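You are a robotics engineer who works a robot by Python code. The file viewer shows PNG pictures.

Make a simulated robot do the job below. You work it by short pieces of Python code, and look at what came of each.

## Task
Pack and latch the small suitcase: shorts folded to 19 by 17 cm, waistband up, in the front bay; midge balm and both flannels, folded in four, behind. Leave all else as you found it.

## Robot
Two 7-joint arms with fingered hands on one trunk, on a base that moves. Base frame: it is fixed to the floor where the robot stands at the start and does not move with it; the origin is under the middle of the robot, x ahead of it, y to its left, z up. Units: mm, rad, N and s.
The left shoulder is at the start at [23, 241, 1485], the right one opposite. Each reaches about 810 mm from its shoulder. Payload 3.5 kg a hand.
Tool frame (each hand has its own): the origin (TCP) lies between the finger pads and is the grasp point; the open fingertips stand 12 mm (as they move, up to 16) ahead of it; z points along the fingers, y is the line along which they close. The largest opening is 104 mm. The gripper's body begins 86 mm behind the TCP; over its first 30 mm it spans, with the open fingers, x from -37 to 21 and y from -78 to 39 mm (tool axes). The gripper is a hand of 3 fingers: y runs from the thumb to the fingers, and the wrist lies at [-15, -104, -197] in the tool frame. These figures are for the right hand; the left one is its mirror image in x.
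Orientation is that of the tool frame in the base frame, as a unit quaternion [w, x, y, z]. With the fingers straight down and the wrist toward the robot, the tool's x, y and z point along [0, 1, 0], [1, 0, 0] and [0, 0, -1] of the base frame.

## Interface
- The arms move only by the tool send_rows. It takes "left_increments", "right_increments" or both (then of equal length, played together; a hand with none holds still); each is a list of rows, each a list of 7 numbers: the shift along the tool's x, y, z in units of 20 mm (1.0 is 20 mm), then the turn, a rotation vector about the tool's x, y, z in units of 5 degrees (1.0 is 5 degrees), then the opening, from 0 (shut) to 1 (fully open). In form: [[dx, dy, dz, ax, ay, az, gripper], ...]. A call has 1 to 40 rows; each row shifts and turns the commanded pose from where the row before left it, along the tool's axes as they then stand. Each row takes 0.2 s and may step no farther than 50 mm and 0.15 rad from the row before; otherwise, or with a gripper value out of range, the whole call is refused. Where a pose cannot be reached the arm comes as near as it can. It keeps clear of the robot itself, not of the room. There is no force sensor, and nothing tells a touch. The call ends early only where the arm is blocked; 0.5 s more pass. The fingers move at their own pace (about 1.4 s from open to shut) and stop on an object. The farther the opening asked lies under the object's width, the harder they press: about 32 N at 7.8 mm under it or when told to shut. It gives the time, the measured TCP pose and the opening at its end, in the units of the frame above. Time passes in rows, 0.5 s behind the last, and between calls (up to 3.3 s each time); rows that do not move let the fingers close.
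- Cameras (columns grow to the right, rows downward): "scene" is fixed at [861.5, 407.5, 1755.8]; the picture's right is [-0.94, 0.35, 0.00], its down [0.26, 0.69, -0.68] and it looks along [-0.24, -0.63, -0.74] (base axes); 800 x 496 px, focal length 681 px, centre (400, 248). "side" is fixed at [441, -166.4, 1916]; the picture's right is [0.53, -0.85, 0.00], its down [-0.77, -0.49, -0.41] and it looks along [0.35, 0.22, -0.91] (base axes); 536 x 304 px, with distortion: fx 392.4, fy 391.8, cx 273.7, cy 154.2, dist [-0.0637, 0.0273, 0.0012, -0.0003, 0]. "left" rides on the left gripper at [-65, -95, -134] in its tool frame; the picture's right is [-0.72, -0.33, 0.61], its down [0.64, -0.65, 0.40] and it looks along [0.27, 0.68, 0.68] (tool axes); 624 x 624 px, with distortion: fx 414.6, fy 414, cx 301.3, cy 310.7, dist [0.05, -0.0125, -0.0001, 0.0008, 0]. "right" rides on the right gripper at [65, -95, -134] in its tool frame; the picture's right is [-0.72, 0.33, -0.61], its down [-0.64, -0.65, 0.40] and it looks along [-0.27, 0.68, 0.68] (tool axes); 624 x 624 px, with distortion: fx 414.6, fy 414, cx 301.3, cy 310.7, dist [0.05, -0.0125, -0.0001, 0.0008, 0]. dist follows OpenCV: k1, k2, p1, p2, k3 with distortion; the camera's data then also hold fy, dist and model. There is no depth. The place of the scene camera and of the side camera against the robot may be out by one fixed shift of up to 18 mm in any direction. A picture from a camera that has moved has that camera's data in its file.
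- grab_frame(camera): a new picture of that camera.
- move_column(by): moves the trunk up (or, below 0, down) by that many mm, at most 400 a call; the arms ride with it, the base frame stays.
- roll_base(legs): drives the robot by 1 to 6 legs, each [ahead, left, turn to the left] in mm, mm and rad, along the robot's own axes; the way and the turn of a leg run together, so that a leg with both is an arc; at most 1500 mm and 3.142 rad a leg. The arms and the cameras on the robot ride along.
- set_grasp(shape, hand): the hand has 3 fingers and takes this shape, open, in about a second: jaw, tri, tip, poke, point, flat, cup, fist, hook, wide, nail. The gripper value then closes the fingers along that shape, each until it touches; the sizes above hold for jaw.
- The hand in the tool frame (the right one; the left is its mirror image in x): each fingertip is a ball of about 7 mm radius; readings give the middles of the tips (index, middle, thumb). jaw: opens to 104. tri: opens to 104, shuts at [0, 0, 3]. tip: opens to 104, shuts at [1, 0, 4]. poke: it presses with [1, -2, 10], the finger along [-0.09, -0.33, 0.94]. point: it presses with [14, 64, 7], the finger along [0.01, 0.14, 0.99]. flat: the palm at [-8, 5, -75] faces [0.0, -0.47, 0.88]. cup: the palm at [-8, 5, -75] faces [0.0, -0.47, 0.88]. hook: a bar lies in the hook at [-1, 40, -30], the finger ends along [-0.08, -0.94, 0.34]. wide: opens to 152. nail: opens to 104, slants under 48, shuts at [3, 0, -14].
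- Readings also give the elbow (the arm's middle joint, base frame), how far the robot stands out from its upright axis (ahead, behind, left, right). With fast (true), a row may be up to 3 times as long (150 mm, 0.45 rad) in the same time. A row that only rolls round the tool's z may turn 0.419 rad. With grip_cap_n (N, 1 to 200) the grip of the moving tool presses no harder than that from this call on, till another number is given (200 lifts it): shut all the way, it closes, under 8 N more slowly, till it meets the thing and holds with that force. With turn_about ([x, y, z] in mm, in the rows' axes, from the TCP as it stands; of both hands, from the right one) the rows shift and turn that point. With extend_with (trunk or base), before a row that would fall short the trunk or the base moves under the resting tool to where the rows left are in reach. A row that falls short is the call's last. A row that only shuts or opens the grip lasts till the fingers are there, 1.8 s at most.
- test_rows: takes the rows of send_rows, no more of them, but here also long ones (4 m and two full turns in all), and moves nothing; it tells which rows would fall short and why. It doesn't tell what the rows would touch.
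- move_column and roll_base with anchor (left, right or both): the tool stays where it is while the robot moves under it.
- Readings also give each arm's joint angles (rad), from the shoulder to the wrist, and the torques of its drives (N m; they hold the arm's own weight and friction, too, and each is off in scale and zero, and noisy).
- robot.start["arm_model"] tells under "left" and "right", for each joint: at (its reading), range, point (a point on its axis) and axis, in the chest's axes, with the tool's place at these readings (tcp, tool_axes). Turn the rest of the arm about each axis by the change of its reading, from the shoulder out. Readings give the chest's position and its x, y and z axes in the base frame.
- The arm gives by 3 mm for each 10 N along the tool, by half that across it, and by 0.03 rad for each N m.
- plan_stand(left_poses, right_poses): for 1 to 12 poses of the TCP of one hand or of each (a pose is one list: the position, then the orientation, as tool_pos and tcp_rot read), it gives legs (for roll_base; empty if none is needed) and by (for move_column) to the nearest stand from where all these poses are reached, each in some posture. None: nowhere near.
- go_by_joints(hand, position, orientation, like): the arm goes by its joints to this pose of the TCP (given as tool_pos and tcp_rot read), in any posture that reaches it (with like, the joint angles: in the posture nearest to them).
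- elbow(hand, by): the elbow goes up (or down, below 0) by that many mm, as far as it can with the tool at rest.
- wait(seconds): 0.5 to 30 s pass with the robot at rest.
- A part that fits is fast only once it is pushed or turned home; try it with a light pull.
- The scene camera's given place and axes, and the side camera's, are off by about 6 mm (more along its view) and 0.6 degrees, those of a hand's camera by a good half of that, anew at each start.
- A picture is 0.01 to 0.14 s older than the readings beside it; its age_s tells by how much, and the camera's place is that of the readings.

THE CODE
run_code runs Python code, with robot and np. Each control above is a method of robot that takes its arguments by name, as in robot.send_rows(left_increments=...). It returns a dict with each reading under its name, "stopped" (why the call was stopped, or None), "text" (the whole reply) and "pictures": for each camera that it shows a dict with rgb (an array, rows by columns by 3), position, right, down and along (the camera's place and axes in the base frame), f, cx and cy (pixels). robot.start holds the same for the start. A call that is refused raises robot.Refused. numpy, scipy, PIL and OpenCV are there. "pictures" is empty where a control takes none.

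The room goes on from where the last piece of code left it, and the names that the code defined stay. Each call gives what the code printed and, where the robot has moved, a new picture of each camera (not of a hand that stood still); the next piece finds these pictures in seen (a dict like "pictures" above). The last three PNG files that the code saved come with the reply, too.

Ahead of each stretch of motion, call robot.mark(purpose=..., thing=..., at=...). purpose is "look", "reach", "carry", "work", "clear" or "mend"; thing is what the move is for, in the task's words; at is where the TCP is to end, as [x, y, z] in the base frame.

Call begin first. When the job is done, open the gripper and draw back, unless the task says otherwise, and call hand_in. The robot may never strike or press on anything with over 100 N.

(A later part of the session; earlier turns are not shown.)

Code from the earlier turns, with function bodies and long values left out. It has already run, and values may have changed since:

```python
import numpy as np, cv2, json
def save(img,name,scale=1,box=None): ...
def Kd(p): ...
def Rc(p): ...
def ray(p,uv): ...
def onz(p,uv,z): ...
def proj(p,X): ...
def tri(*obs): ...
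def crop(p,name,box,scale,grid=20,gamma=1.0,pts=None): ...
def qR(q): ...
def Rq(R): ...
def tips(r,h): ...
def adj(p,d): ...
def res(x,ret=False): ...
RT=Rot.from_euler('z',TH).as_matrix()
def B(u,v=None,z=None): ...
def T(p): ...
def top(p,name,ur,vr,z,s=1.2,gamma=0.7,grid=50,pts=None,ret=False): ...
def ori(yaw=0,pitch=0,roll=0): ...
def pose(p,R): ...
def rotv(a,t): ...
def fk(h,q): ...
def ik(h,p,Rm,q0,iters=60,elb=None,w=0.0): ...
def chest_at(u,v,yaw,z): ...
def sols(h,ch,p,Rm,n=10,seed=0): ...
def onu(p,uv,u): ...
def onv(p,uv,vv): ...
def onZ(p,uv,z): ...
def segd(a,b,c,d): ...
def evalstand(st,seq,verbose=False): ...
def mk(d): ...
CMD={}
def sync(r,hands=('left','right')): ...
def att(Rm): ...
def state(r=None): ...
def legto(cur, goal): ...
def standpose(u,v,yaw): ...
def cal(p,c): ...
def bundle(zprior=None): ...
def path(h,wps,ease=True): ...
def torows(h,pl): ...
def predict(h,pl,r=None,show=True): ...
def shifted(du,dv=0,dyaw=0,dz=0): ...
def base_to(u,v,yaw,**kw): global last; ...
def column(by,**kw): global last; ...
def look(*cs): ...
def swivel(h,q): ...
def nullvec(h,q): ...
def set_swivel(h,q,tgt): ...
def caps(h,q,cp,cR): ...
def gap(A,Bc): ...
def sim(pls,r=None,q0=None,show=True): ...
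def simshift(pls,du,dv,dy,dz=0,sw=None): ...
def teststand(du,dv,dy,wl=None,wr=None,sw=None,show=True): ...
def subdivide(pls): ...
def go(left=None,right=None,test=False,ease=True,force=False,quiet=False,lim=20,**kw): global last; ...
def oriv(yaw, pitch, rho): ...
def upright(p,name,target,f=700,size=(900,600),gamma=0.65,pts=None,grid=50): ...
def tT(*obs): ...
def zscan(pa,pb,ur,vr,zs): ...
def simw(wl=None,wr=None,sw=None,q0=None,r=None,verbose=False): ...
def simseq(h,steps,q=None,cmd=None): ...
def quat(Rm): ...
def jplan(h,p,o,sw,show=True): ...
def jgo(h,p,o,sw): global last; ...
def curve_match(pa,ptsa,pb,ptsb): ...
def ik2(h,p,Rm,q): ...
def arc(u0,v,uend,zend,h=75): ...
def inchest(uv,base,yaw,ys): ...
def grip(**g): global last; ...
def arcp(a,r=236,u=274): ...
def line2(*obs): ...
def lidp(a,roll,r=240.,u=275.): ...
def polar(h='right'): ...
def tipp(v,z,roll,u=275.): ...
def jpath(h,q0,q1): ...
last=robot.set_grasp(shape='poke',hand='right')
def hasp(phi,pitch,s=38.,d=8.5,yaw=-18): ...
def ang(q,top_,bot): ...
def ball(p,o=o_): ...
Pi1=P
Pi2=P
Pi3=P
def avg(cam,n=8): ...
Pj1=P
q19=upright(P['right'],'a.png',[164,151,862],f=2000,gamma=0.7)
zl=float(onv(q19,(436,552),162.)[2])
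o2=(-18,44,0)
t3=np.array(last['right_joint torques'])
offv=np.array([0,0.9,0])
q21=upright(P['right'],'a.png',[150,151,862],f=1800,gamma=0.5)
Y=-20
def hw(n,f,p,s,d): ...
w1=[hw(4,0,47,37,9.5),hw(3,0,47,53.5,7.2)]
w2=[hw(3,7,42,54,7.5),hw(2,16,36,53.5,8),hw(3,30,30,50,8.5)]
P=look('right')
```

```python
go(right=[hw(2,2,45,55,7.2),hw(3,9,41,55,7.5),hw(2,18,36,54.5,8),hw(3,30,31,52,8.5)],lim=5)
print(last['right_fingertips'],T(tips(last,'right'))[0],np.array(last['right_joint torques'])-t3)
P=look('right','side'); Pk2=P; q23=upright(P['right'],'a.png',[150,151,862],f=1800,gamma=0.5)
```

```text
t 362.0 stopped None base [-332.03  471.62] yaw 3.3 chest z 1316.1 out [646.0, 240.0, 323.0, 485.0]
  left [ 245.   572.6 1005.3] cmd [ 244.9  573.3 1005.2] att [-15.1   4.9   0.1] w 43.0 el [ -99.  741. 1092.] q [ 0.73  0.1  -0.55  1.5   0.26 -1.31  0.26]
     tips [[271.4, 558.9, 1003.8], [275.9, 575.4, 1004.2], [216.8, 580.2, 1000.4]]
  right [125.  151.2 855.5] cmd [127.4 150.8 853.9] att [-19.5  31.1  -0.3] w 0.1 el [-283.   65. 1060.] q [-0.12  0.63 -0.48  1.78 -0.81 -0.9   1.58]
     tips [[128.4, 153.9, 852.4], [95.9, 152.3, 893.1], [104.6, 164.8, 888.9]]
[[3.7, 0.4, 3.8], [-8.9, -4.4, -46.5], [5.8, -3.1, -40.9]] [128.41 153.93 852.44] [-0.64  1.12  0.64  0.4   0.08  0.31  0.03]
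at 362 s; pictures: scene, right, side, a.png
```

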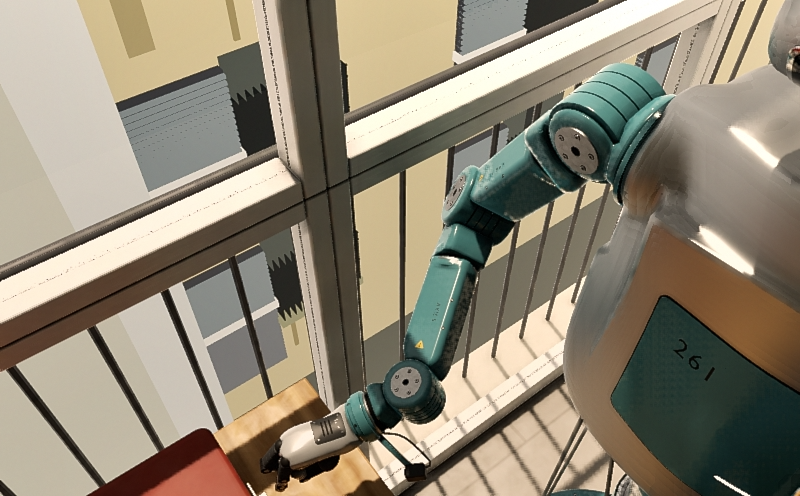

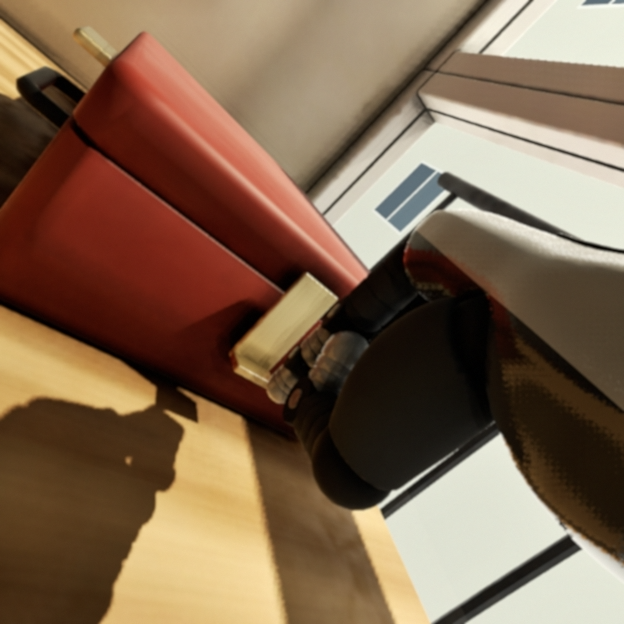

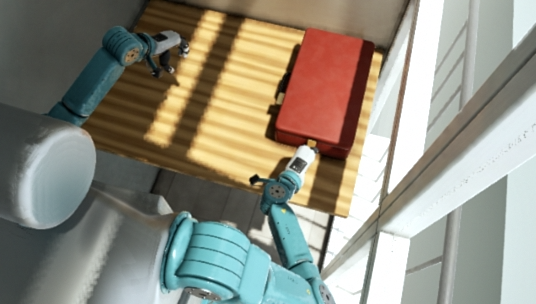

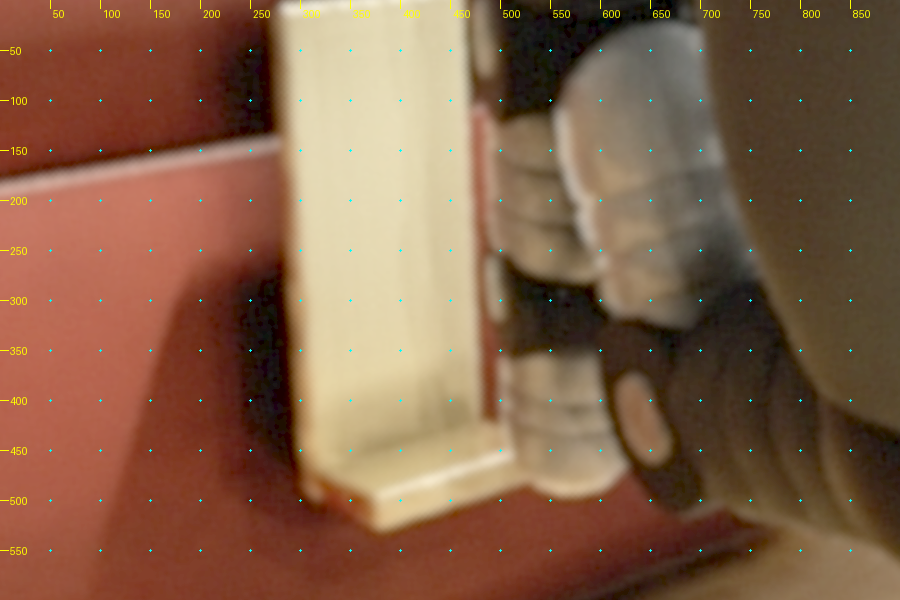

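```python
print(ang(q23,(279,5),(303,497)),ang(q21,(287,12),(292,495)))
HU,HZz=163.3,888.3
go(right=[hw(4,4,46,31,8.0),hw(2,4,47,44,5.5),hw(2,4,47,53.5,5.5)],lim=5)
print(last['right_fingertips'],T(tips(last,'right'))[0],np.array(last['right_joint torques'])-t3)
go(right=[hw(3,12,41,53.5,6.5),hw(2,20,36,52,7.5),hw(3,34,31,48,8.5)],lim=5)
print(last['right_fingertips'],T(tips(last,'right'))[0],np.array(last['right_joint torques'])-t3)
P=look('right','side'); Pk3=P; q24=upright(P['right'],'a.png',[150,151,862],f=1800,gamma=0.5)
```

```text
(array([165.3, 162. , 893.1]), array([163.3, 162. , 837. ]), 2.0) (array([166. , 162. , 893.3]), array([167. , 162. , 836.7]), -1.0)
t 364.0 stopped None base [-332.03  471.62] yaw 3.3 chest z 1315.8 out [645.0, 240.0, 324.0, 445.0]
  left [ 244.8  572.9 1004.9] cmd [ 244.9  573.3 1005.2] att [-15.1   5.    0.1] w 43.0 el [ -99.  741. 1092.] q [ 0.73  0.1  -0.55  1.49  0.26 -1.31  0.26]
     tips [[271.2, 559.2, 1003.5], [275.7, 575.7, 1003.9], [216.6, 580.5, 999.9]]
  right [148.1 151.4 844.7] cmd [150.7 150.9 836.3] att [-19.4  47.7  -0.5] w 0.1 el [-274.  104. 1043.] q [-0.05  0.5  -0.53  1.46 -1.43 -0.89  2.06]
     tips [[153.0, 151.7, 843.4], [110.0, 155.8, 872.8], [119.6, 167.9, 869.9]]
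[[2.0, 2.1, 4.2], [-8.9, -4.4, -46.5], [5.8, -3.1, -40.9]] [153.02 151.72 843.42] [-4.39 -1.33 -1.98 -3.9   1.74  1.01 -0.18]
t 366.1 stopped None base [-332.03  471.62] yaw 3.3 chest z 1317.7 out [646.0, 240.0, 323.0, 479.0]
  left [ 245.6  572.4 1004.1] cmd [ 244.9  573.3 1005.2] att [-15.1   4.9   0.1] w 43.0 el [ -99.  741. 1092.] q [ 0.73  0.1  -0.55  1.5   0.26 -1.31  0.26]
     tips [[272.0, 558.8, 1002.6], [276.5, 575.3, 1003.0], [217.4, 580.0, 999.2]]
  right [125.4 150.8 856.6] cmd [126.4 150.8 855. ] att [-19.5  30.7  -0.3] w 0.1 el [-291.   68. 1063.] q [-0.13  0.61 -0.45  1.79 -0.8  -0.88  1.54]
     tips [[127.7, 152.9, 853.8], [96.5, 151.9, 894.4], [105.2, 164.4, 890.2]]
[[2.8, -0.2, 3.1], [-8.9, -4.4, -46.5], [5.8, -3.1, -40.9]] [127.66 152.94 853.82] [0.1  1.01 0.46 0.58 0.15 0.35 0.  ]
at 366 s; pictures: scene, side, a.png
```

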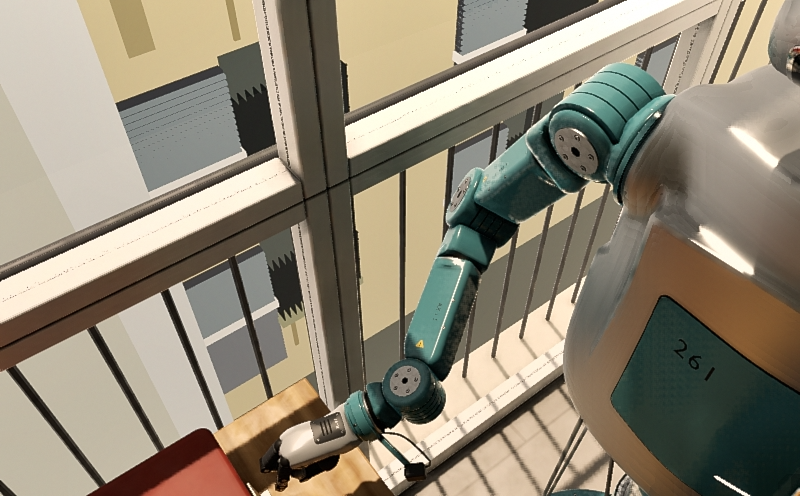

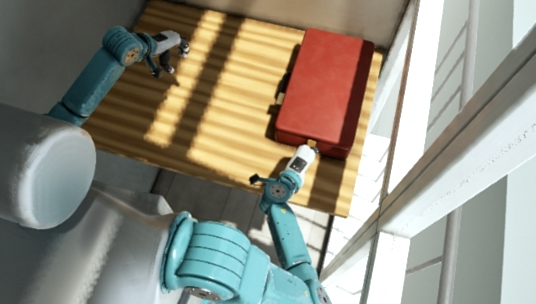

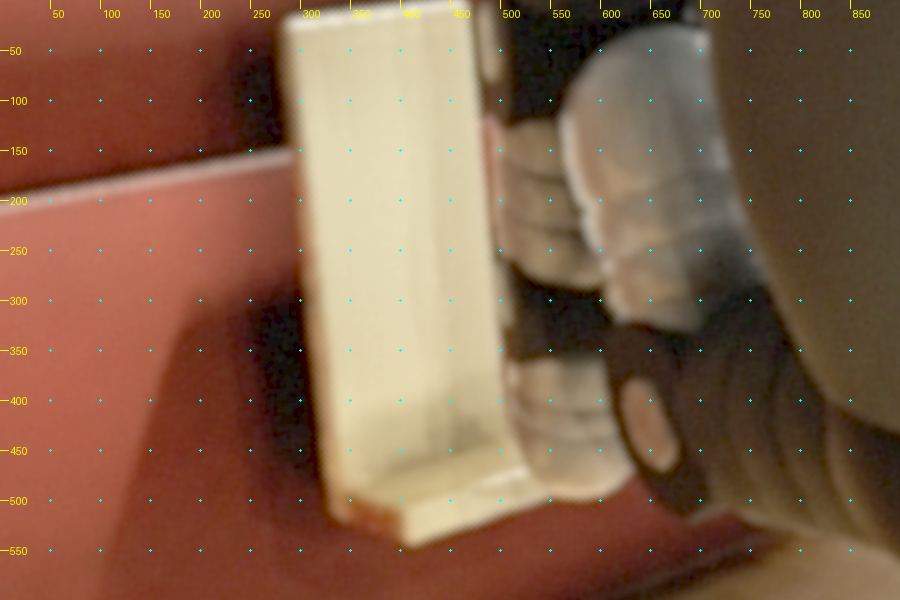

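```python
print(ang(q24,(283,22),(331,520)),[onv(q24,uv,162.).round(1).tolist() for uv in ((345,487),(402,512),(408,547))])
def hp(phi,s=52.5,d=3.5,v=151.5):
    f=np.radians(phi); return np.array([HU-s*np.sin(f)-d*np.cos(f),v,HZz-s*np.cos(f)+d*np.sin(f)])
def tcp(p,o): return np.array(p,float)-(ori(*o)@np.array([0,0,3.5]))@RT
print(hp(8),(ori(-90,0,35).T@RT).round(2))
for b in (35,):
    o3=(-90,0,b)
    wr=[(3,[118,156,875],(-35,26,8),0.5),(6,tcp(hp(8)+[-20,0,28],o3),o3,0.42),(3,tcp(hp(8),o3),o3,0.42),(4,tcp(hp(36),(-90,0,b-15)),(-90,0,b-15),0.1),(5,tcp(hp(0),(-90,0,b+3)),(-90,0,b+3),0.1)]
    simw(wr=wr,verbose=2); go(right=wr,test=True)
```

```text
(array([164.5, 162. , 891.3]), array([157.6, 162. , 836.2]), 7.1) [[154.7, 162.0, 841.3], [144.1, 162.0, 842.2], [143.1, 162.0, 838.5]]
[152.53 151.5  836.8 ] [[ 0.82  0.    0.57]
 [ 0.   -1.    0.  ]
 [ 0.57  0.   -0.82]]
right 1 [120. 155. 870.] el [-293.   82. 1055.] wr [-56. 217. 993.] [-0.14  0.56 -0.41  1.86 -0.72 -1.    1.53] 0.0 44
right 3 [118. 156. 875.] el [-295.  114. 1039.] wr [ -45.  235. 1005.] [-0.13  0.44 -0.34  1.88 -0.7  -1.12  1.63] 0.0 33
right 5 [122. 154. 873.] el [-291.  149. 1026.] wr [ -29.  247. 1009.] [-0.1   0.31 -0.26  1.85 -0.7  -1.2   1.78] 0.0 23
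right 7 [127. 152. 870.] el [-276.  169. 1021.] wr [  -9.  253. 1015.] [-0.05  0.24 -0.22  1.81 -0.66 -1.31  1.97] 0.0 18
right 9 [137. 151. 859.] el [-255.  171. 1021.] wr [  12.  256. 1012.] [ 0.03  0.24 -0.24  1.73 -0.6  -1.38  2.17] 0.0 19
right 11 [151. 151. 840.] el [-240.  172. 1022.] wr [ 25. 256. 993.] [ 0.08  0.24 -0.27  1.61 -0.6  -1.33  2.22] 0.1 20
right 13 [139. 151. 845.] el [-230.  172. 1024.] wr [  36.  256. 1014.] [ 0.11  0.24 -0.26  1.65 -0.52 -1.47  2.08] 0.0 20
right 15 [128. 152. 851.] el [-220.  173. 1026.] wr [  47.  256. 1031.] [ 0.14  0.24 -0.25  1.67 -0.46 -1.6   1.96] 0.0 20
right 17 [139. 152. 847.] el [-237.  171. 1023.] wr [  29.  256. 1012.] [ 0.09  0.24 -0.26  1.67 -0.53 -1.44  2.11] 0.0 20
right 19 [155. 152. 840.] el [-240.  172. 1022.] wr [ 24. 256. 989.] [ 0.08  0.24 -0.27  1.6  -0.62 -1.3   2.26] 0.0 20
 sim {'wall': 577.0, 'win': 39.0, 'back': 454.0, 'gap': 226.0, 'mg': 0.41, 'low': 873.0}
    right end el [-240.  172. 1022.] wr [ 24. 256. 985.] [ 0.08  0.24 -0.28  1.58 -0.63 -1.28  2.28] swivel 20.0
rows split 21 25
every row is in reach
 sim {'wall': 577.0, 'win': 39.0, 'back': 454.0, 'gap': 226.0, 'mg': 0.41, 'low': 873.0}
    right end el [-240.  172. 1022.] wr [ 24. 256. 985.] [ 0.08  0.24 -0.28  1.58 -0.63 -1.28  2.28] swivel 20.0
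at 366 s; pictures: scene, side
```

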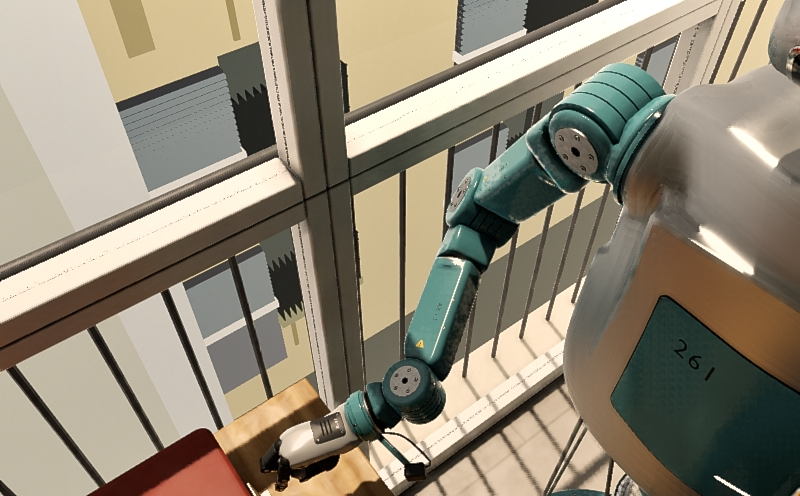

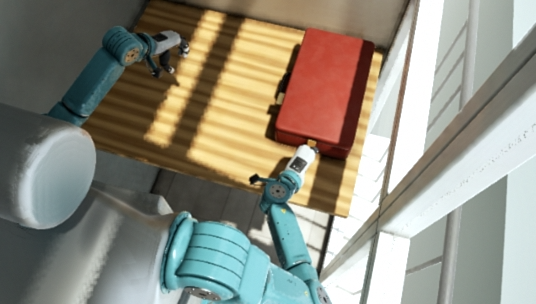

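```python
o3=(-90,0,35)
go(right=[(3,[118,156,872],(-35,26,8),1.),(7,tcp(hp(8)+[-24,0,28],o3),o3,1.)],lim=5,quiet=True)
last=robot.set_grasp(shape='tip',hand='right'); CMD['right'][2]=1.0
go(right=[(5,tcp(hp(8)+[-9,0,11],o3),o3,0.42)])
print(last['right_fingertips'],T(tips(last,'right')))
P=look('right','side','scene'); Pl1=P
q25=upright(P['right'],'a.png',[152,151,850],f=1600,gamma=0.7,pts=np.r_[T(tips(last,'right'))[[0,2]],[hp(8,v=162),hp(8,v=139)]])
```

```text
rows split 10 14
t 371.8 stopped None base [-332.03  471.62] yaw 3.3 chest z 1317.3 out [646.0, 240.0, 323.0, 400.0]
  left [ 245.6  572.4 1003.9] cmd [ 244.9  573.3 1005.2] att [-15.1   4.9   0.1] w 43.0 el [-100.  743. 1093.] q [ 0.73  0.1  -0.55  1.49  0.26 -1.31  0.26]
     tips [[272.0, 558.8, 1002.4], [276.5, 575.3, 1002.8], [217.4, 580.0, 999.0]]
  right [141.1 152.4 851.4] cmd [141.5 151.5 850.7] att [-89.6  -0.   34.8] w 48.5 el [-255.  178. 1021.] q [ 0.03  0.21 -0.22  1.7  -0.61 -1.35  2.15]
     tips [[143.1, 122.9, 847.9], [107.0, 155.8, 885.9], [143.0, 184.0, 848.5]]
[[-0.5, 29.5, 3.9], [-8.3, -3.6, -47.8], [0.1, -31.6, 3.6]] [[143.1  122.92 847.91]
 [106.96 155.77 885.9 ]
 [143.03 184.02 848.51]]
at 372 s; pictures: scene, right, side, a.png
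```

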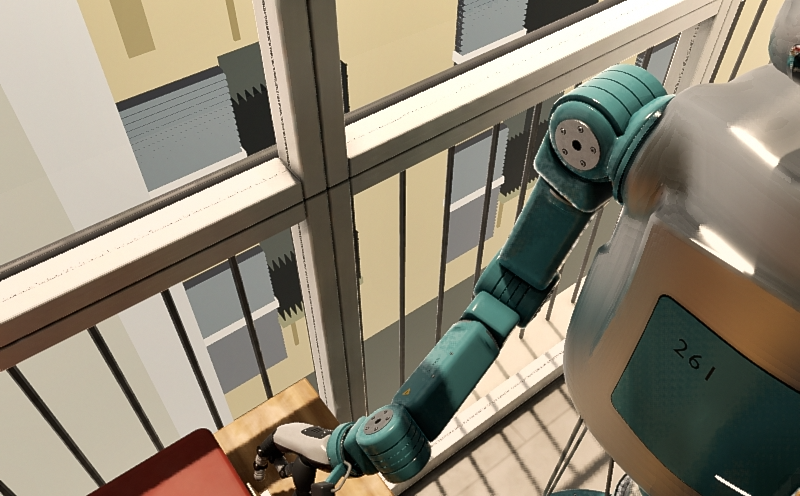

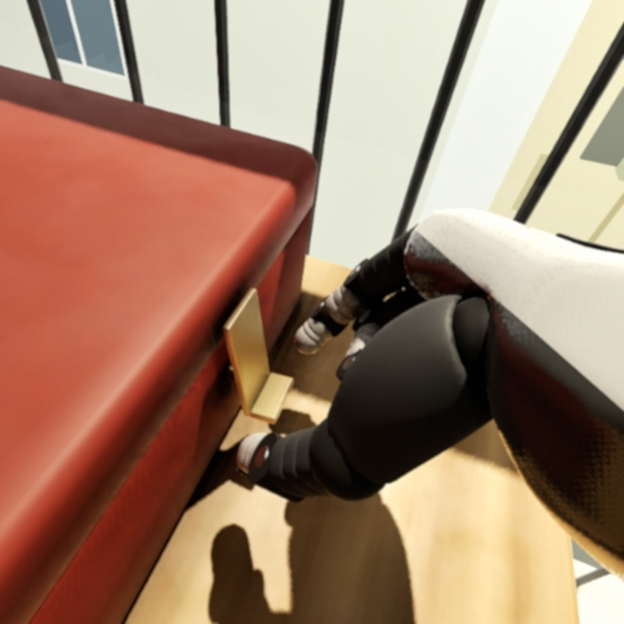

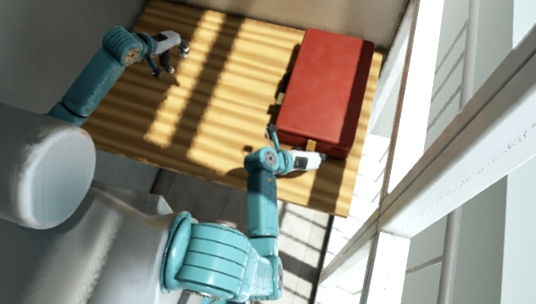

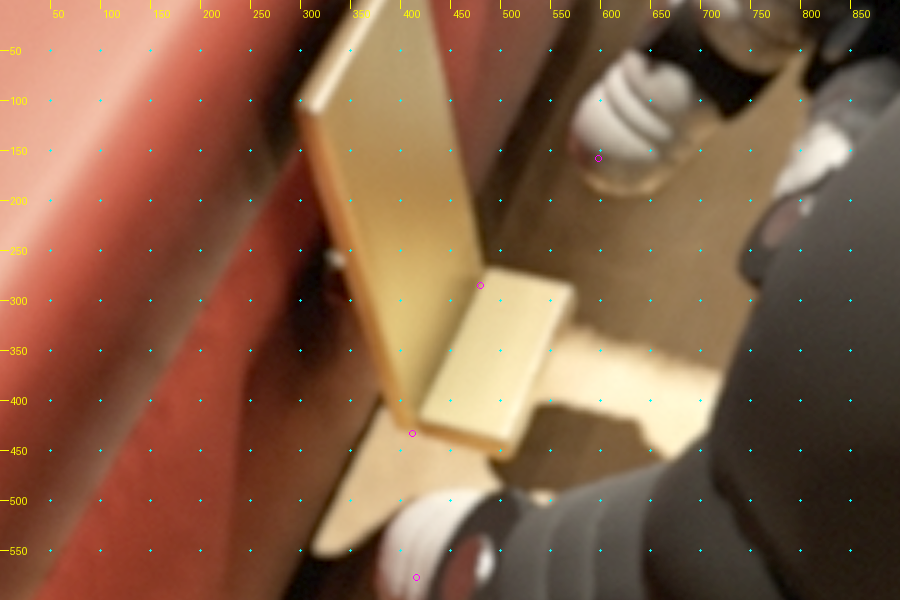

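```python
go(right=[(3,tcp(hp(8)+[1,0,0],o3),o3,0.3)],quiet=True)
grip(right=0.0,grip_cap_n=20)
if last['right_width']>23: grip(right=0.0)
print(T(tips(last,'right'))[[0,2]])
def pw(n,f,b,**k): return (n,tcp(hp(f,**k)+[0.5,0,0],(-90,0,b)),(-90,0,b),0.)
t4=np.array(last['right_joint torques'])
go(right=[pw(3,20,28),pw(3,38,20)])
print(T(tips(last,'right'))[[0,2]],np.array(last['right_joint torques'])-t4)
P=look('right','side','scene'); Pl2=P
q26=upright(P['right'],'a.png',[150,151,860],f=1400,gamma=0.7)
```

```text
t 374.3 None {'right': 19.8}
[[152.25 135.16 837.07]
 [150.67 168.05 838.12]]
t 375.9 stopped None base [-332.03  471.62] yaw 3.3 chest z 1317.2 out [646.0, 240.0, 323.0, 390.0]
  left [ 245.6  572.6 1003.7] cmd [ 244.9  573.3 1005.2] att [-15.1   4.9   0.1] w 43.0 el [-100.  743. 1093.] q [ 0.73  0.1  -0.55  1.49  0.26 -1.31  0.26]
     tips [[272.0, 559.0, 1002.2], [276.6, 575.5, 1002.6], [217.5, 580.2, 998.8]]
  right [125.8 151.7 854.8] cmd [127.5 151.5 852.4] att [-89.6   0.4  19.7] w 20.0 el [-220.  185. 1020.] q [ 0.13  0.2  -0.21  1.69 -0.5  -1.59  1.91]
     tips [[127.7, 134.5, 851.2], [98.6, 155.4, 906.9], [125.8, 167.9, 852.4]]
[[127.74 134.52 851.22]
 [125.85 167.91 852.42]] [ 0.91  0.78 -0.04 -0.33 -0.04 -0.06  0.02]
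at 376 s; pictures: scene, right, side, a.png
```

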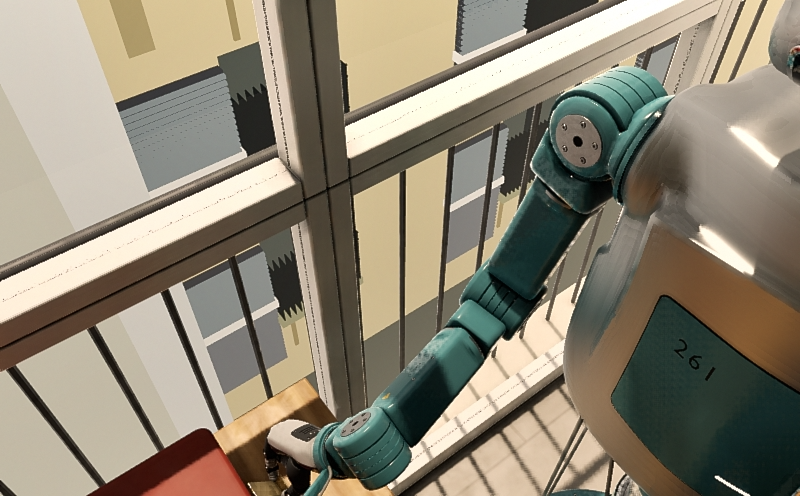

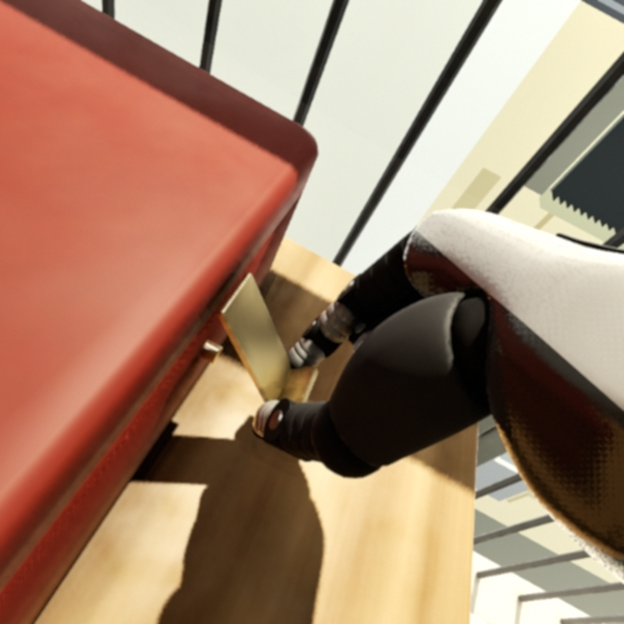

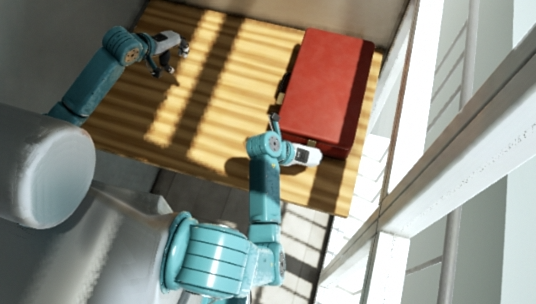

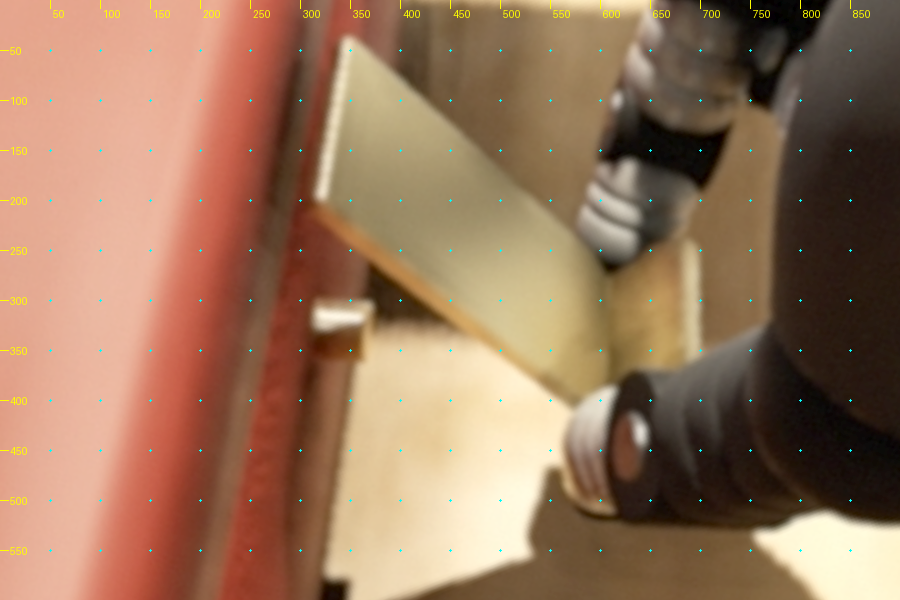

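```python
robot.mark(purpose='work',thing='suitcase hasp',at=B(tcp(hp(0),(-90,0,40))).tolist())
go(right=[pw(3,20,30,s=53.5),pw(3,3,39,s=54),(3,tcp(hp(0,s=55)+[6.5,0,0],(-90,0,41)),(-90,0,41),0.)])
print(T(tips(last,'right'))[[0,2]],np.array(last['right_joint torques'])-t4)
P=look('right','side','scene'); Pl3=P
q27=upright(P['right'],'a.png',[160,151,860],f=1600,gamma=0.6)
d=np.abs(Pl3['side']['rgb'].astype(int)-Pl2['side']['rgb'].astype(int)).clip(0,85).astype(np.uint8)*3
crop(d,'b.png',(250,20,400,190),5,grid=10)
```

```text
t 377.9 stopped None base [-328.86  470.68] yaw 3.7 chest z 1317.5 out [645.0, 240.0, 324.0, 391.0]
  left [ 244.2  572.8 1003.8] cmd [ 244.9  573.3 1005.2] att [-15.1   5.    0.1] w 43.0 el [-101.  742. 1094.] q [ 0.73  0.1  -0.55  1.49  0.26 -1.3   0.26]
     tips [[270.6, 559.2, 1002.4], [275.2, 575.7, 1002.8], [216.1, 580.4, 998.8]]
  right [158.3 151.4 838.2] cmd [164.  151.5 835.9] att [-89.8   0.3  40.5] w 20.4 el [-249.  181. 1018.] q [ 0.05  0.19 -0.23  1.57 -0.7  -1.21  2.29]
     tips [[160.8, 135.1, 836.3], [114.4, 154.9, 877.2], [159.2, 167.6, 836.1]]
[[160.84 135.07 836.31]
 [159.23 167.56 836.06]] [ 1.65  0.01  0.15 -1.38  0.61  0.98 -0.12]
at 378 s; pictures: scene, right, side, a.png, b.png
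```

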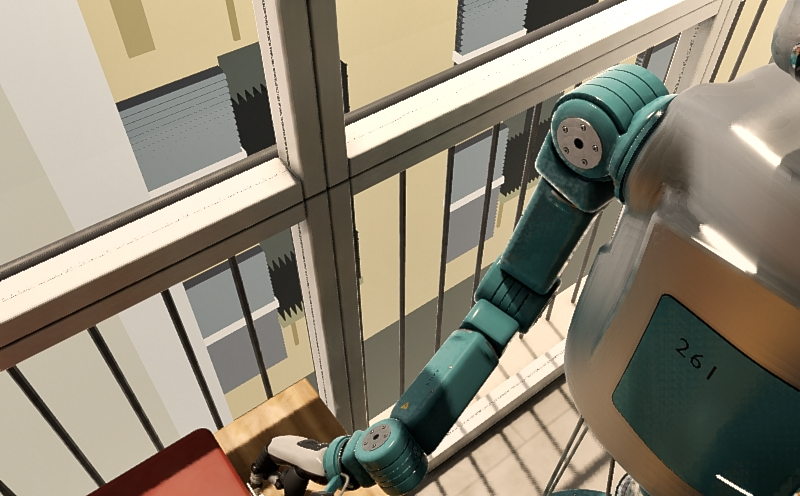

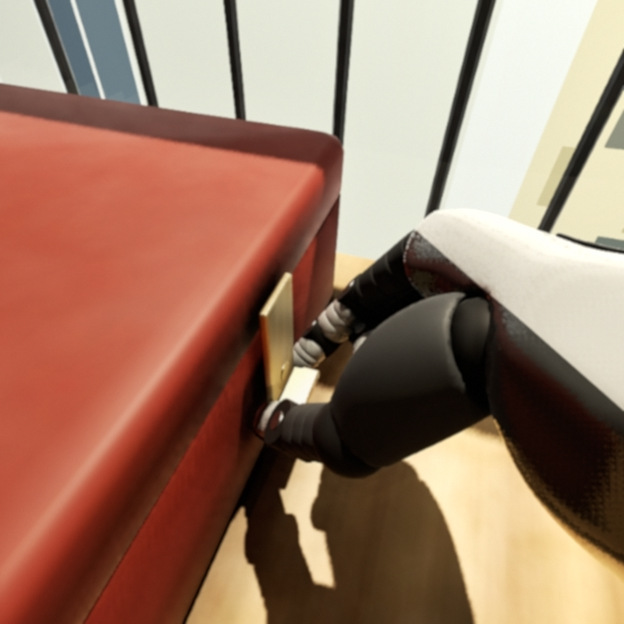

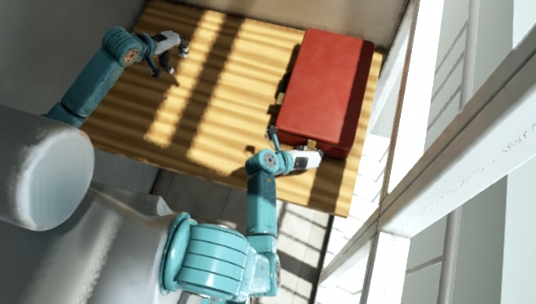

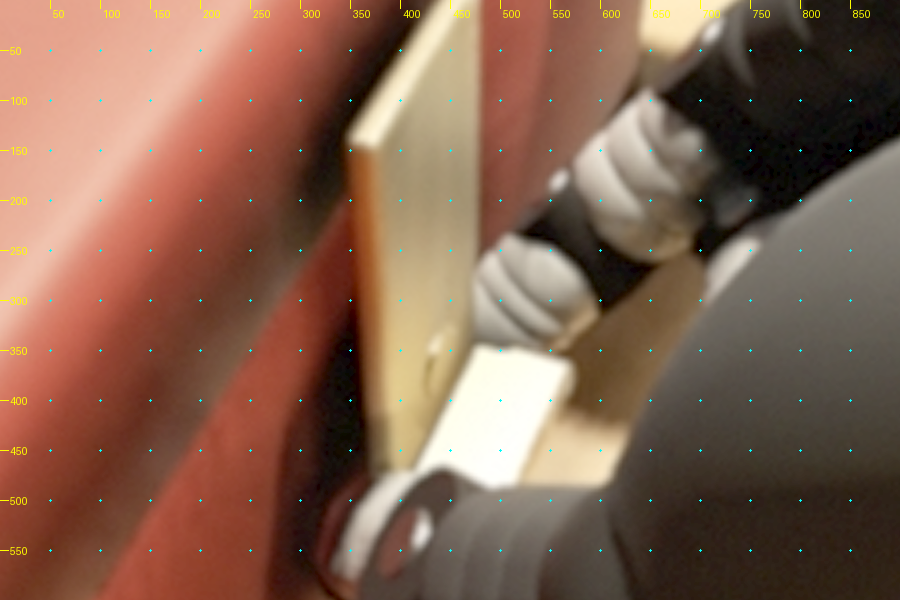

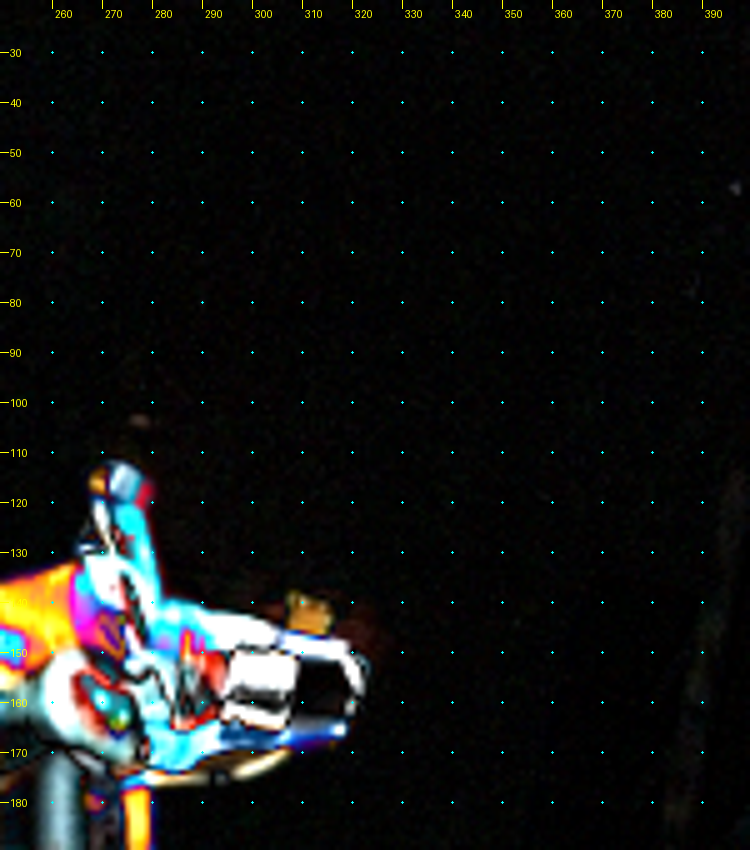

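```python
go(right=[(4,tcp(hp(0,s=57)+[13,0,0],(-90,0,41)),(-90,0,41),0.)])
print(T(tips(last,'right'))[[0,2]],np.array(last['right_joint torques'])-t4)
P=look('right','side','scene'); Pl4=P
q28=upright(P['right'],'a.png',[160,151,860],f=1600,gamma=0.6)
d=np.abs(Pl4['side']['rgb'].astype(int)-Pl3['side']['rgb'].astype(int)).clip(0,85).astype(np.uint8)*3
crop(d,'b.png',(250,20,400,190),5,grid=10)
```

```text
t 379.0 stopped None base [-328.83  470.78] yaw 3.7 chest z 1317.5 out [644.0, 240.0, 324.0, 393.0]
  left [ 243.   572.2 1005.2] cmd [ 244.9  573.3 1005.2] att [-15.    5.3  -0.2] w 43.0 el [-101.  742. 1094.] q [ 0.73  0.1  -0.55  1.49  0.26 -1.3   0.26]
     tips [[269.5, 558.7, 1004.0], [273.9, 575.2, 1004.2], [214.9, 579.8, 1000.1]]
  right [161.3 151.  837.8] cmd [170.5 151.5 833.9] att [-90.2   0.2  40.4] w 20.9 el [-244.  185. 1018.] q [ 0.07  0.19 -0.23  1.55 -0.7  -1.2   2.29]
     tips [[163.7, 134.7, 835.9], [117.5, 154.8, 876.9], [162.2, 166.5, 835.0]]
[[163.74 134.68 835.9 ]
 [162.22 166.48 835.04]] [ 2.98 -0.29 -0.22 -1.46  0.87  1.9  -0.1 ]
at 379 s; pictures: scene, side, a.png, b.png
```

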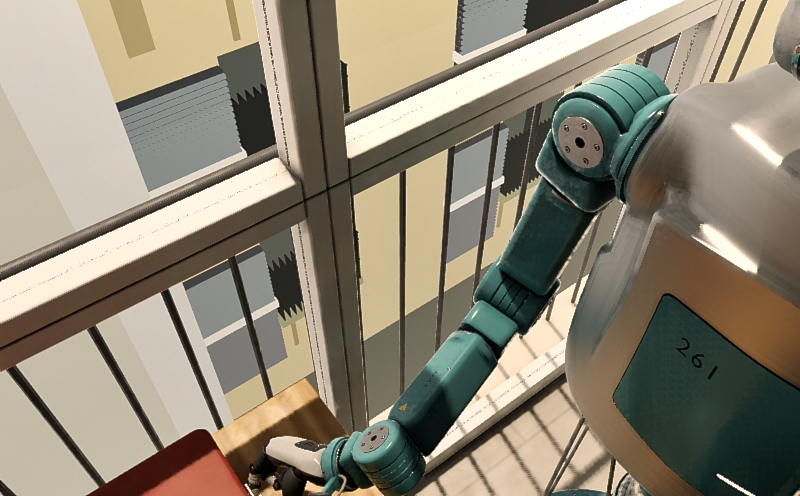

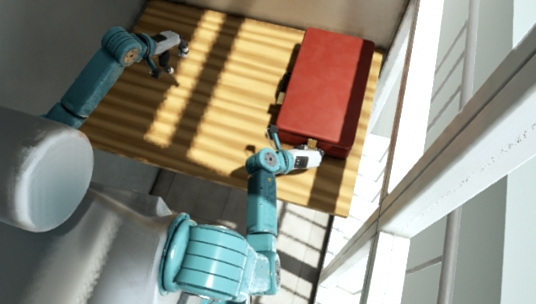

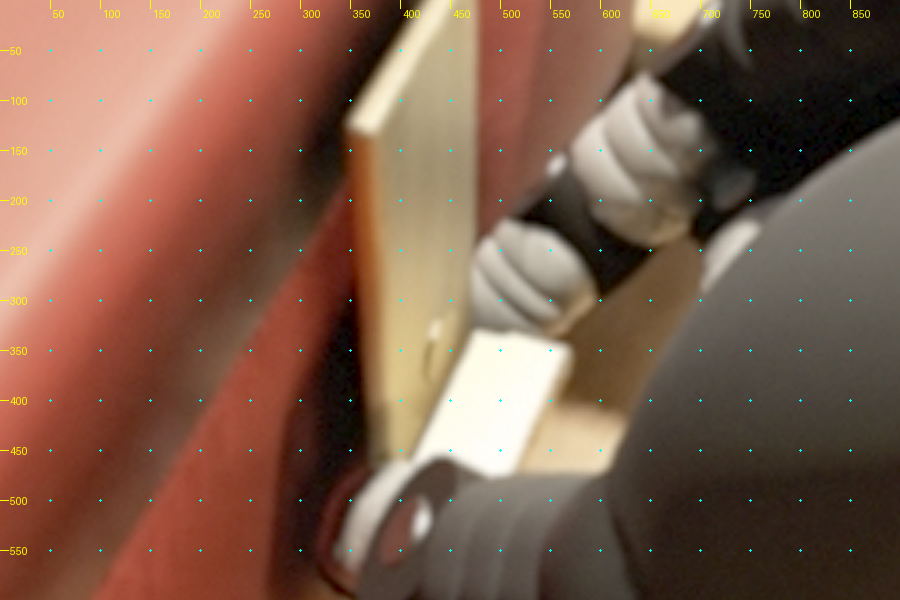

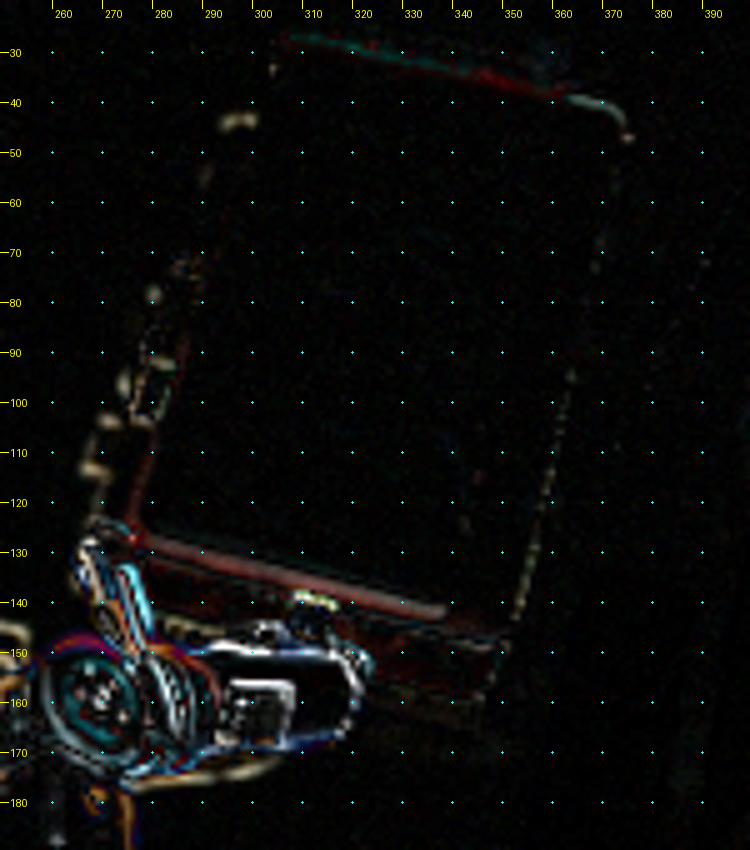

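```python
def seam(p,show=None):
    us=np.arange(495,545,1.); zs=np.arange(862,900,0.1)
    U,Z=np.meshgrid(us,zs); pts=B(np.stack([U,np.full_like(U,268.),Z],-1).reshape(-1,3))
    uv=np.array(proj(p,pts)).reshape(U.shape+(2,)).astype(np.float32)
    g=cv2.remap(p['rgb'][...,0].astype(np.float32),uv[...,0],uv[...,1],cv2.INTER_LINEAR).mean(1)
    i=np.argmin(g[60:-60])+60; lo=np.median(g[max(0,i-110):i-60]); 
    w=slice(max(0,i-70),min(len(g),i+70))
    return round(float(np.clip(1-g[w]/lo,0,1).sum()*0.1),2),round(float(zs[i]),1)
print([seam(p['left']) for p in (Pi1,Pi2,Pi3,Pj1)], seam(look('left')['left']))
o4=(-90,0,41)
s0=seam(look('left')['left'])[0]
for k,z in enumerate((838.6,839.9,841.2,842.5,844.)):
    go(right=[(3 if k==0 else 1,[164.,151.2,z],o4,0.)],quiet=True)
    s=seam(look('left')['left'])
    print(z,T(np.array(last['right_tool_pos'])).round(1),s,(np.array(last['right_joint torques'])-t4).round(1))
    if s[0]>s0+0.45: break
```

```text
[(2.32, 879.4), (5.36, 882.7), (8.21, 884.9), (2.37, 879.2)] (2.3, 877.9)
838.6 [161.9 151.2 839.3] (2.33, 878.9) [ 1.4 -0.1 -0.7  0.4  0.3  0.7 -0.1]
839.9 [162.  151.2 839.8] (2.42, 878.8) [ 2.7 -0.4 -0.2  1.8 -0.2  0.8  0. ]
841.2 [161.9 152.2 839.9] (3.71, 880.0) [ 2.6 -0.3  0.   2.1 -0.4  0.8  0. ]
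at 381 s; pictures: scene, side
```

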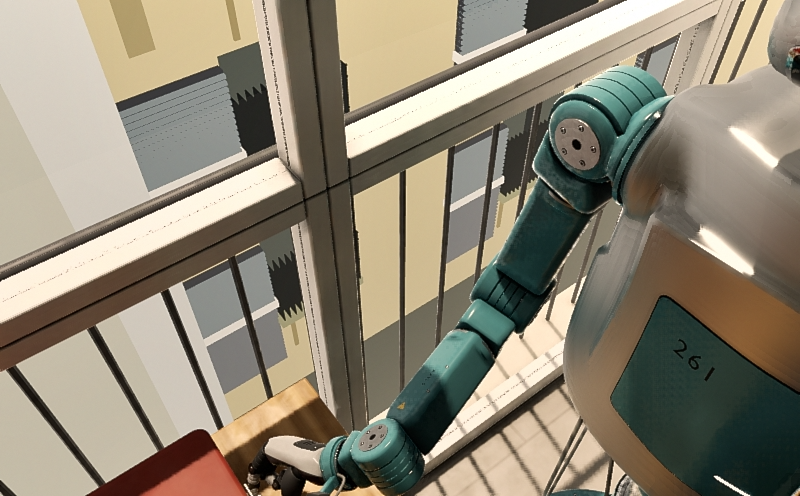

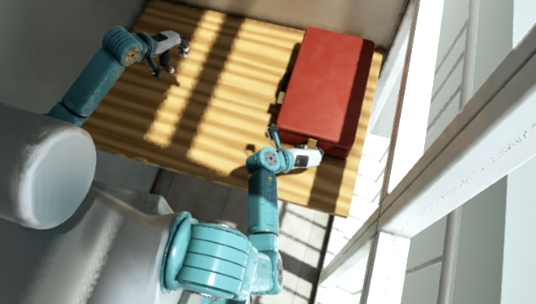

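```python
go(right=[(3,[166.5,151.2,835.],o4,0.)],quiet=True)
print(seam(look('left')['left']))
robot.mark(purpose='clear',thing='suitcase hasp',at=B([105,175,915]).tolist())
go(right=[(3,[163.,151.2,837.],o4,0.4),(2,None,None,0.4)],quiet=True)
if last['right_width']<33: grip(right=0.4)
print(last['right_width'])
go(right=[(3,[138,153,858],(-88,0,40),0.55),(6,[98,172,905],(-62,10,28),1.0)],left=[(9,None,None,1.0)])
P=look('right','side','scene','left'); Pm=P
print(seam(P['left']))
q29=upright(P['right'],'a.png',[166,151,862],f=1900,gamma=0.7)
crop(P['side'],'b.png',(250,20,400,190),5,gamma=0.7)
```

```text
(2.4, 877.1)
43.3
t 385.4 stopped None base [-328.74  470.75] yaw 3.7 chest z 1316.1 out [657.0, 240.0, 323.0, 442.0]
  left [ 245.7  572.7 1003.9] cmd [ 244.9  573.3 1005.2] att [-15.    5.    0.1] w 96.1 el [ -98.  742. 1097.] q [ 0.73  0.1  -0.55  1.49  0.26 -1.31  0.26]
     tips [[301.5, 550.9, 1006.1], [305.5, 568.6, 1005.5], [189.3, 587.5, 998.2]]
  right [ 97.  171.  906.5] cmd [ 98. 172. 905.] att [-61.4  10.   27.7] w 92.9 el [-305.   99. 1044.] q [-0.17  0.48 -0.31  2.09 -0.49 -1.31  1.81]
     tips [[126.8, 120.3, 914.9], [66.9, 165.9, 942.8], [69.2, 222.8, 895.4]]
(2.43, 877.5)
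at 386 s; pictures: scene, right, left, side, a.png, b.png
```

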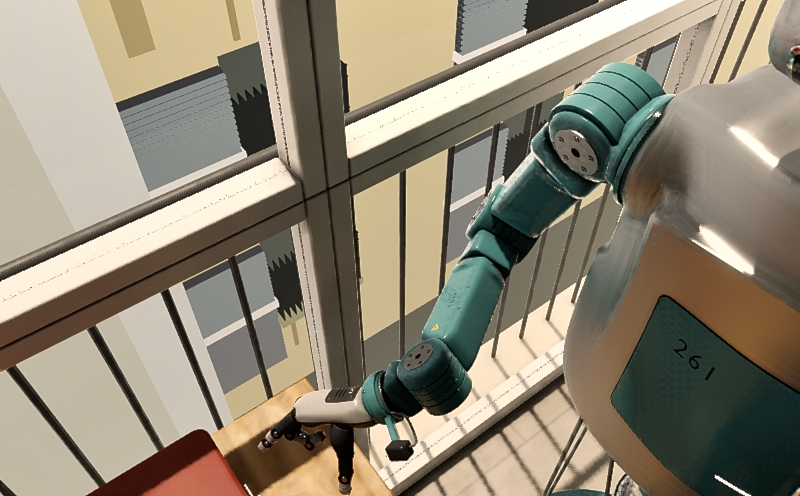

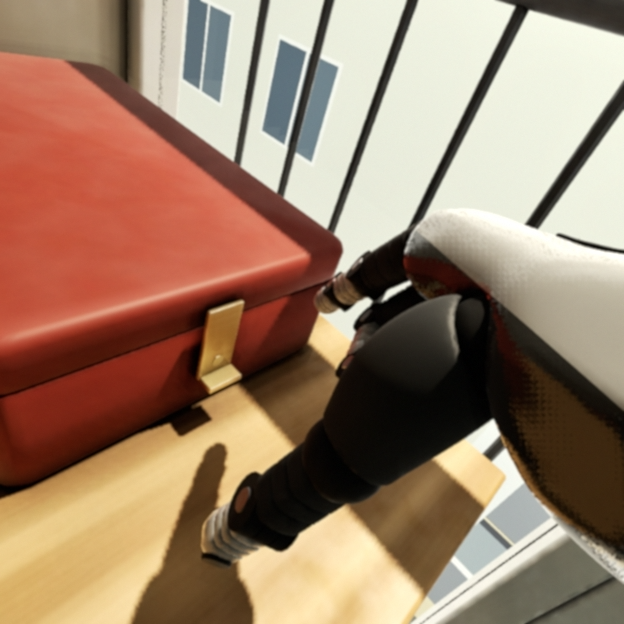

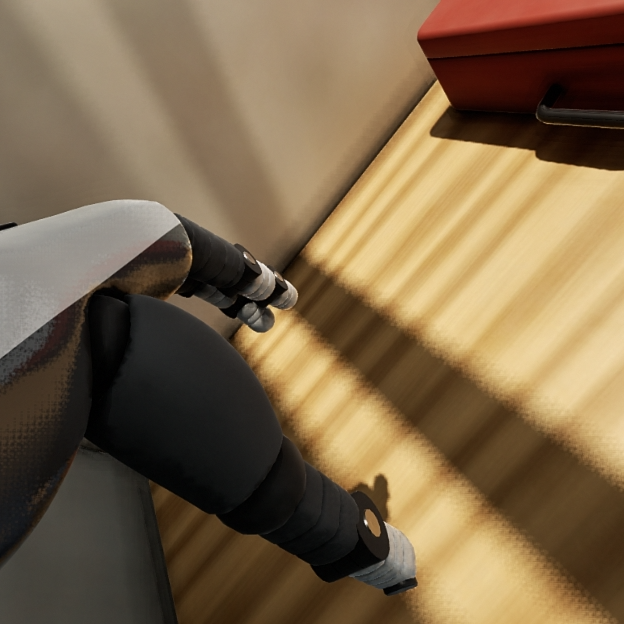

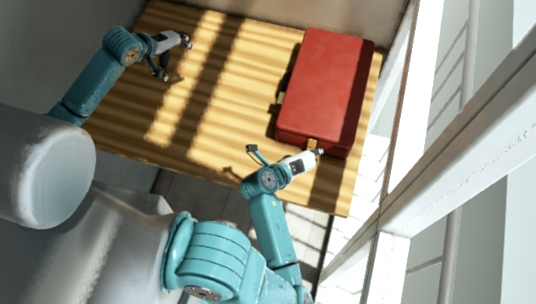

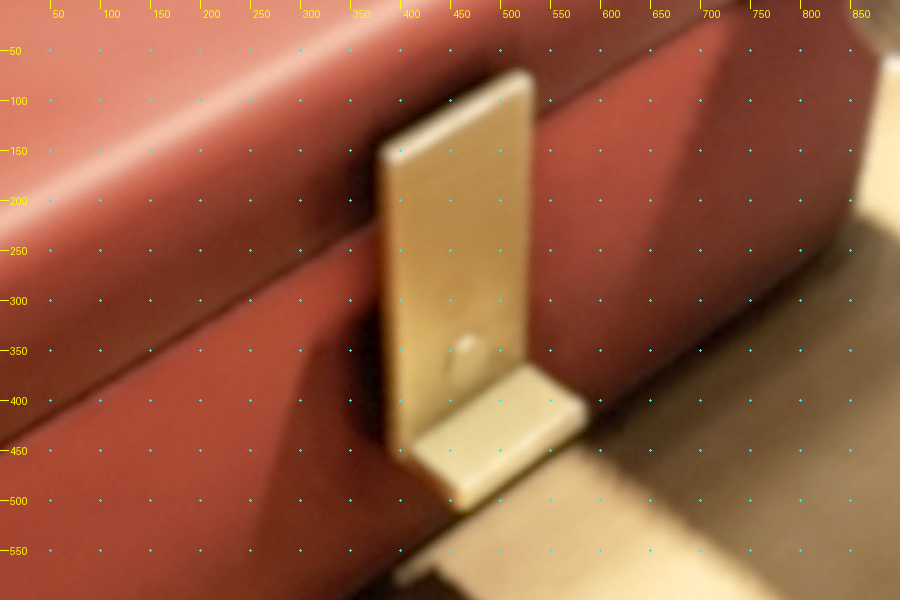

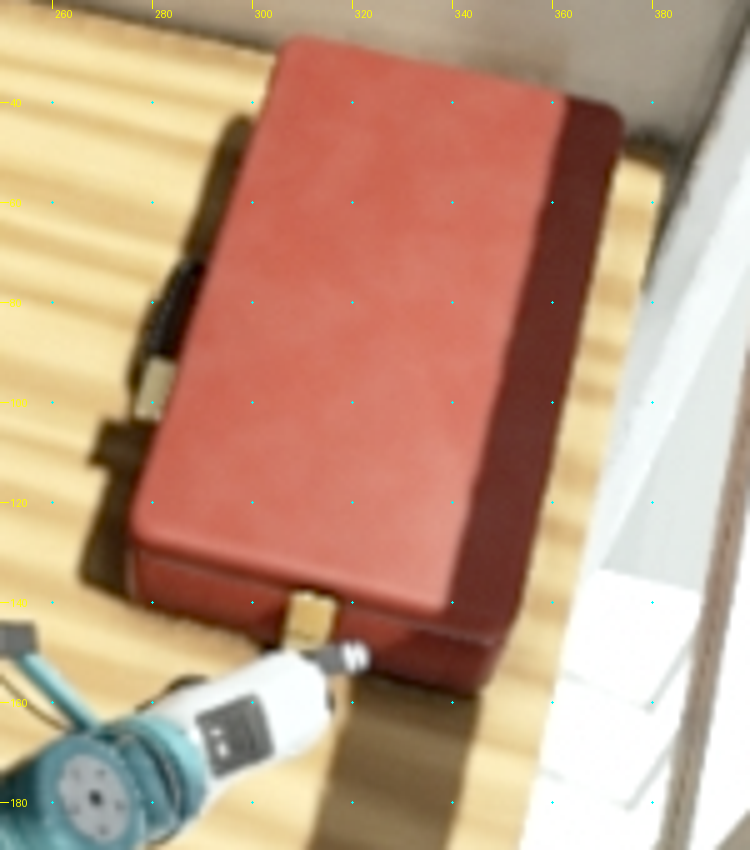

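```python
wr=[(6,[75,290,975],(-35,5,12),1.0)]
robot.mark(purpose='clear',thing='suitcase',at=B([75,290,975]).tolist())
go(right=wr,test=True)
go(right=wr)
P=look('right','side','left'); print(seam(P['left']))
crop(P['side'],'b.png',(200,0,400,220),4,gamma=0.7)
```

```text
every row is in reach
 sim {'wall': 481.0, 'win': 64.0, 'back': 503.0, 'gap': 131.0, 'mg': 0.18, 'low': 953.0}
    right end el [-228.  128. 1035.] wr [ -56.  313. 1155.] [ 0.11  0.42 -0.55  2.33 -0.27 -1.75  1.28] swivel 28.0
t 387.5 stopped None base [-328.74  470.75] yaw 3.7 chest z 1316.3 out [657.0, 240.0, 323.0, 421.0]
  left [ 245.6  572.6 1003.9] cmd [ 244.9  573.3 1005.2] att [-15.    5.    0.1] w 96.0 el [ -98.  742. 1097.] q [ 0.73  0.1  -0.55  1.49  0.26 -1.31  0.26]
     tips [[301.4, 550.8, 1006.1], [305.5, 568.5, 1005.5], [189.2, 587.4, 998.2]]
  right [ 72.6 290.6 979. ] cmd [ 75. 290. 975.] att [-34.6   5.3  12. ] w 92.9 el [-229.  127. 1038.] q [ 0.12  0.42 -0.56  2.33 -0.27 -1.76  1.27]
     tips [[122.3, 258.0, 982.0], [56.6, 280.4, 1022.4], [23.8, 324.5, 972.7]]
(2.41, 877.7)
at 388 s; pictures: scene, right, side, b.png
```

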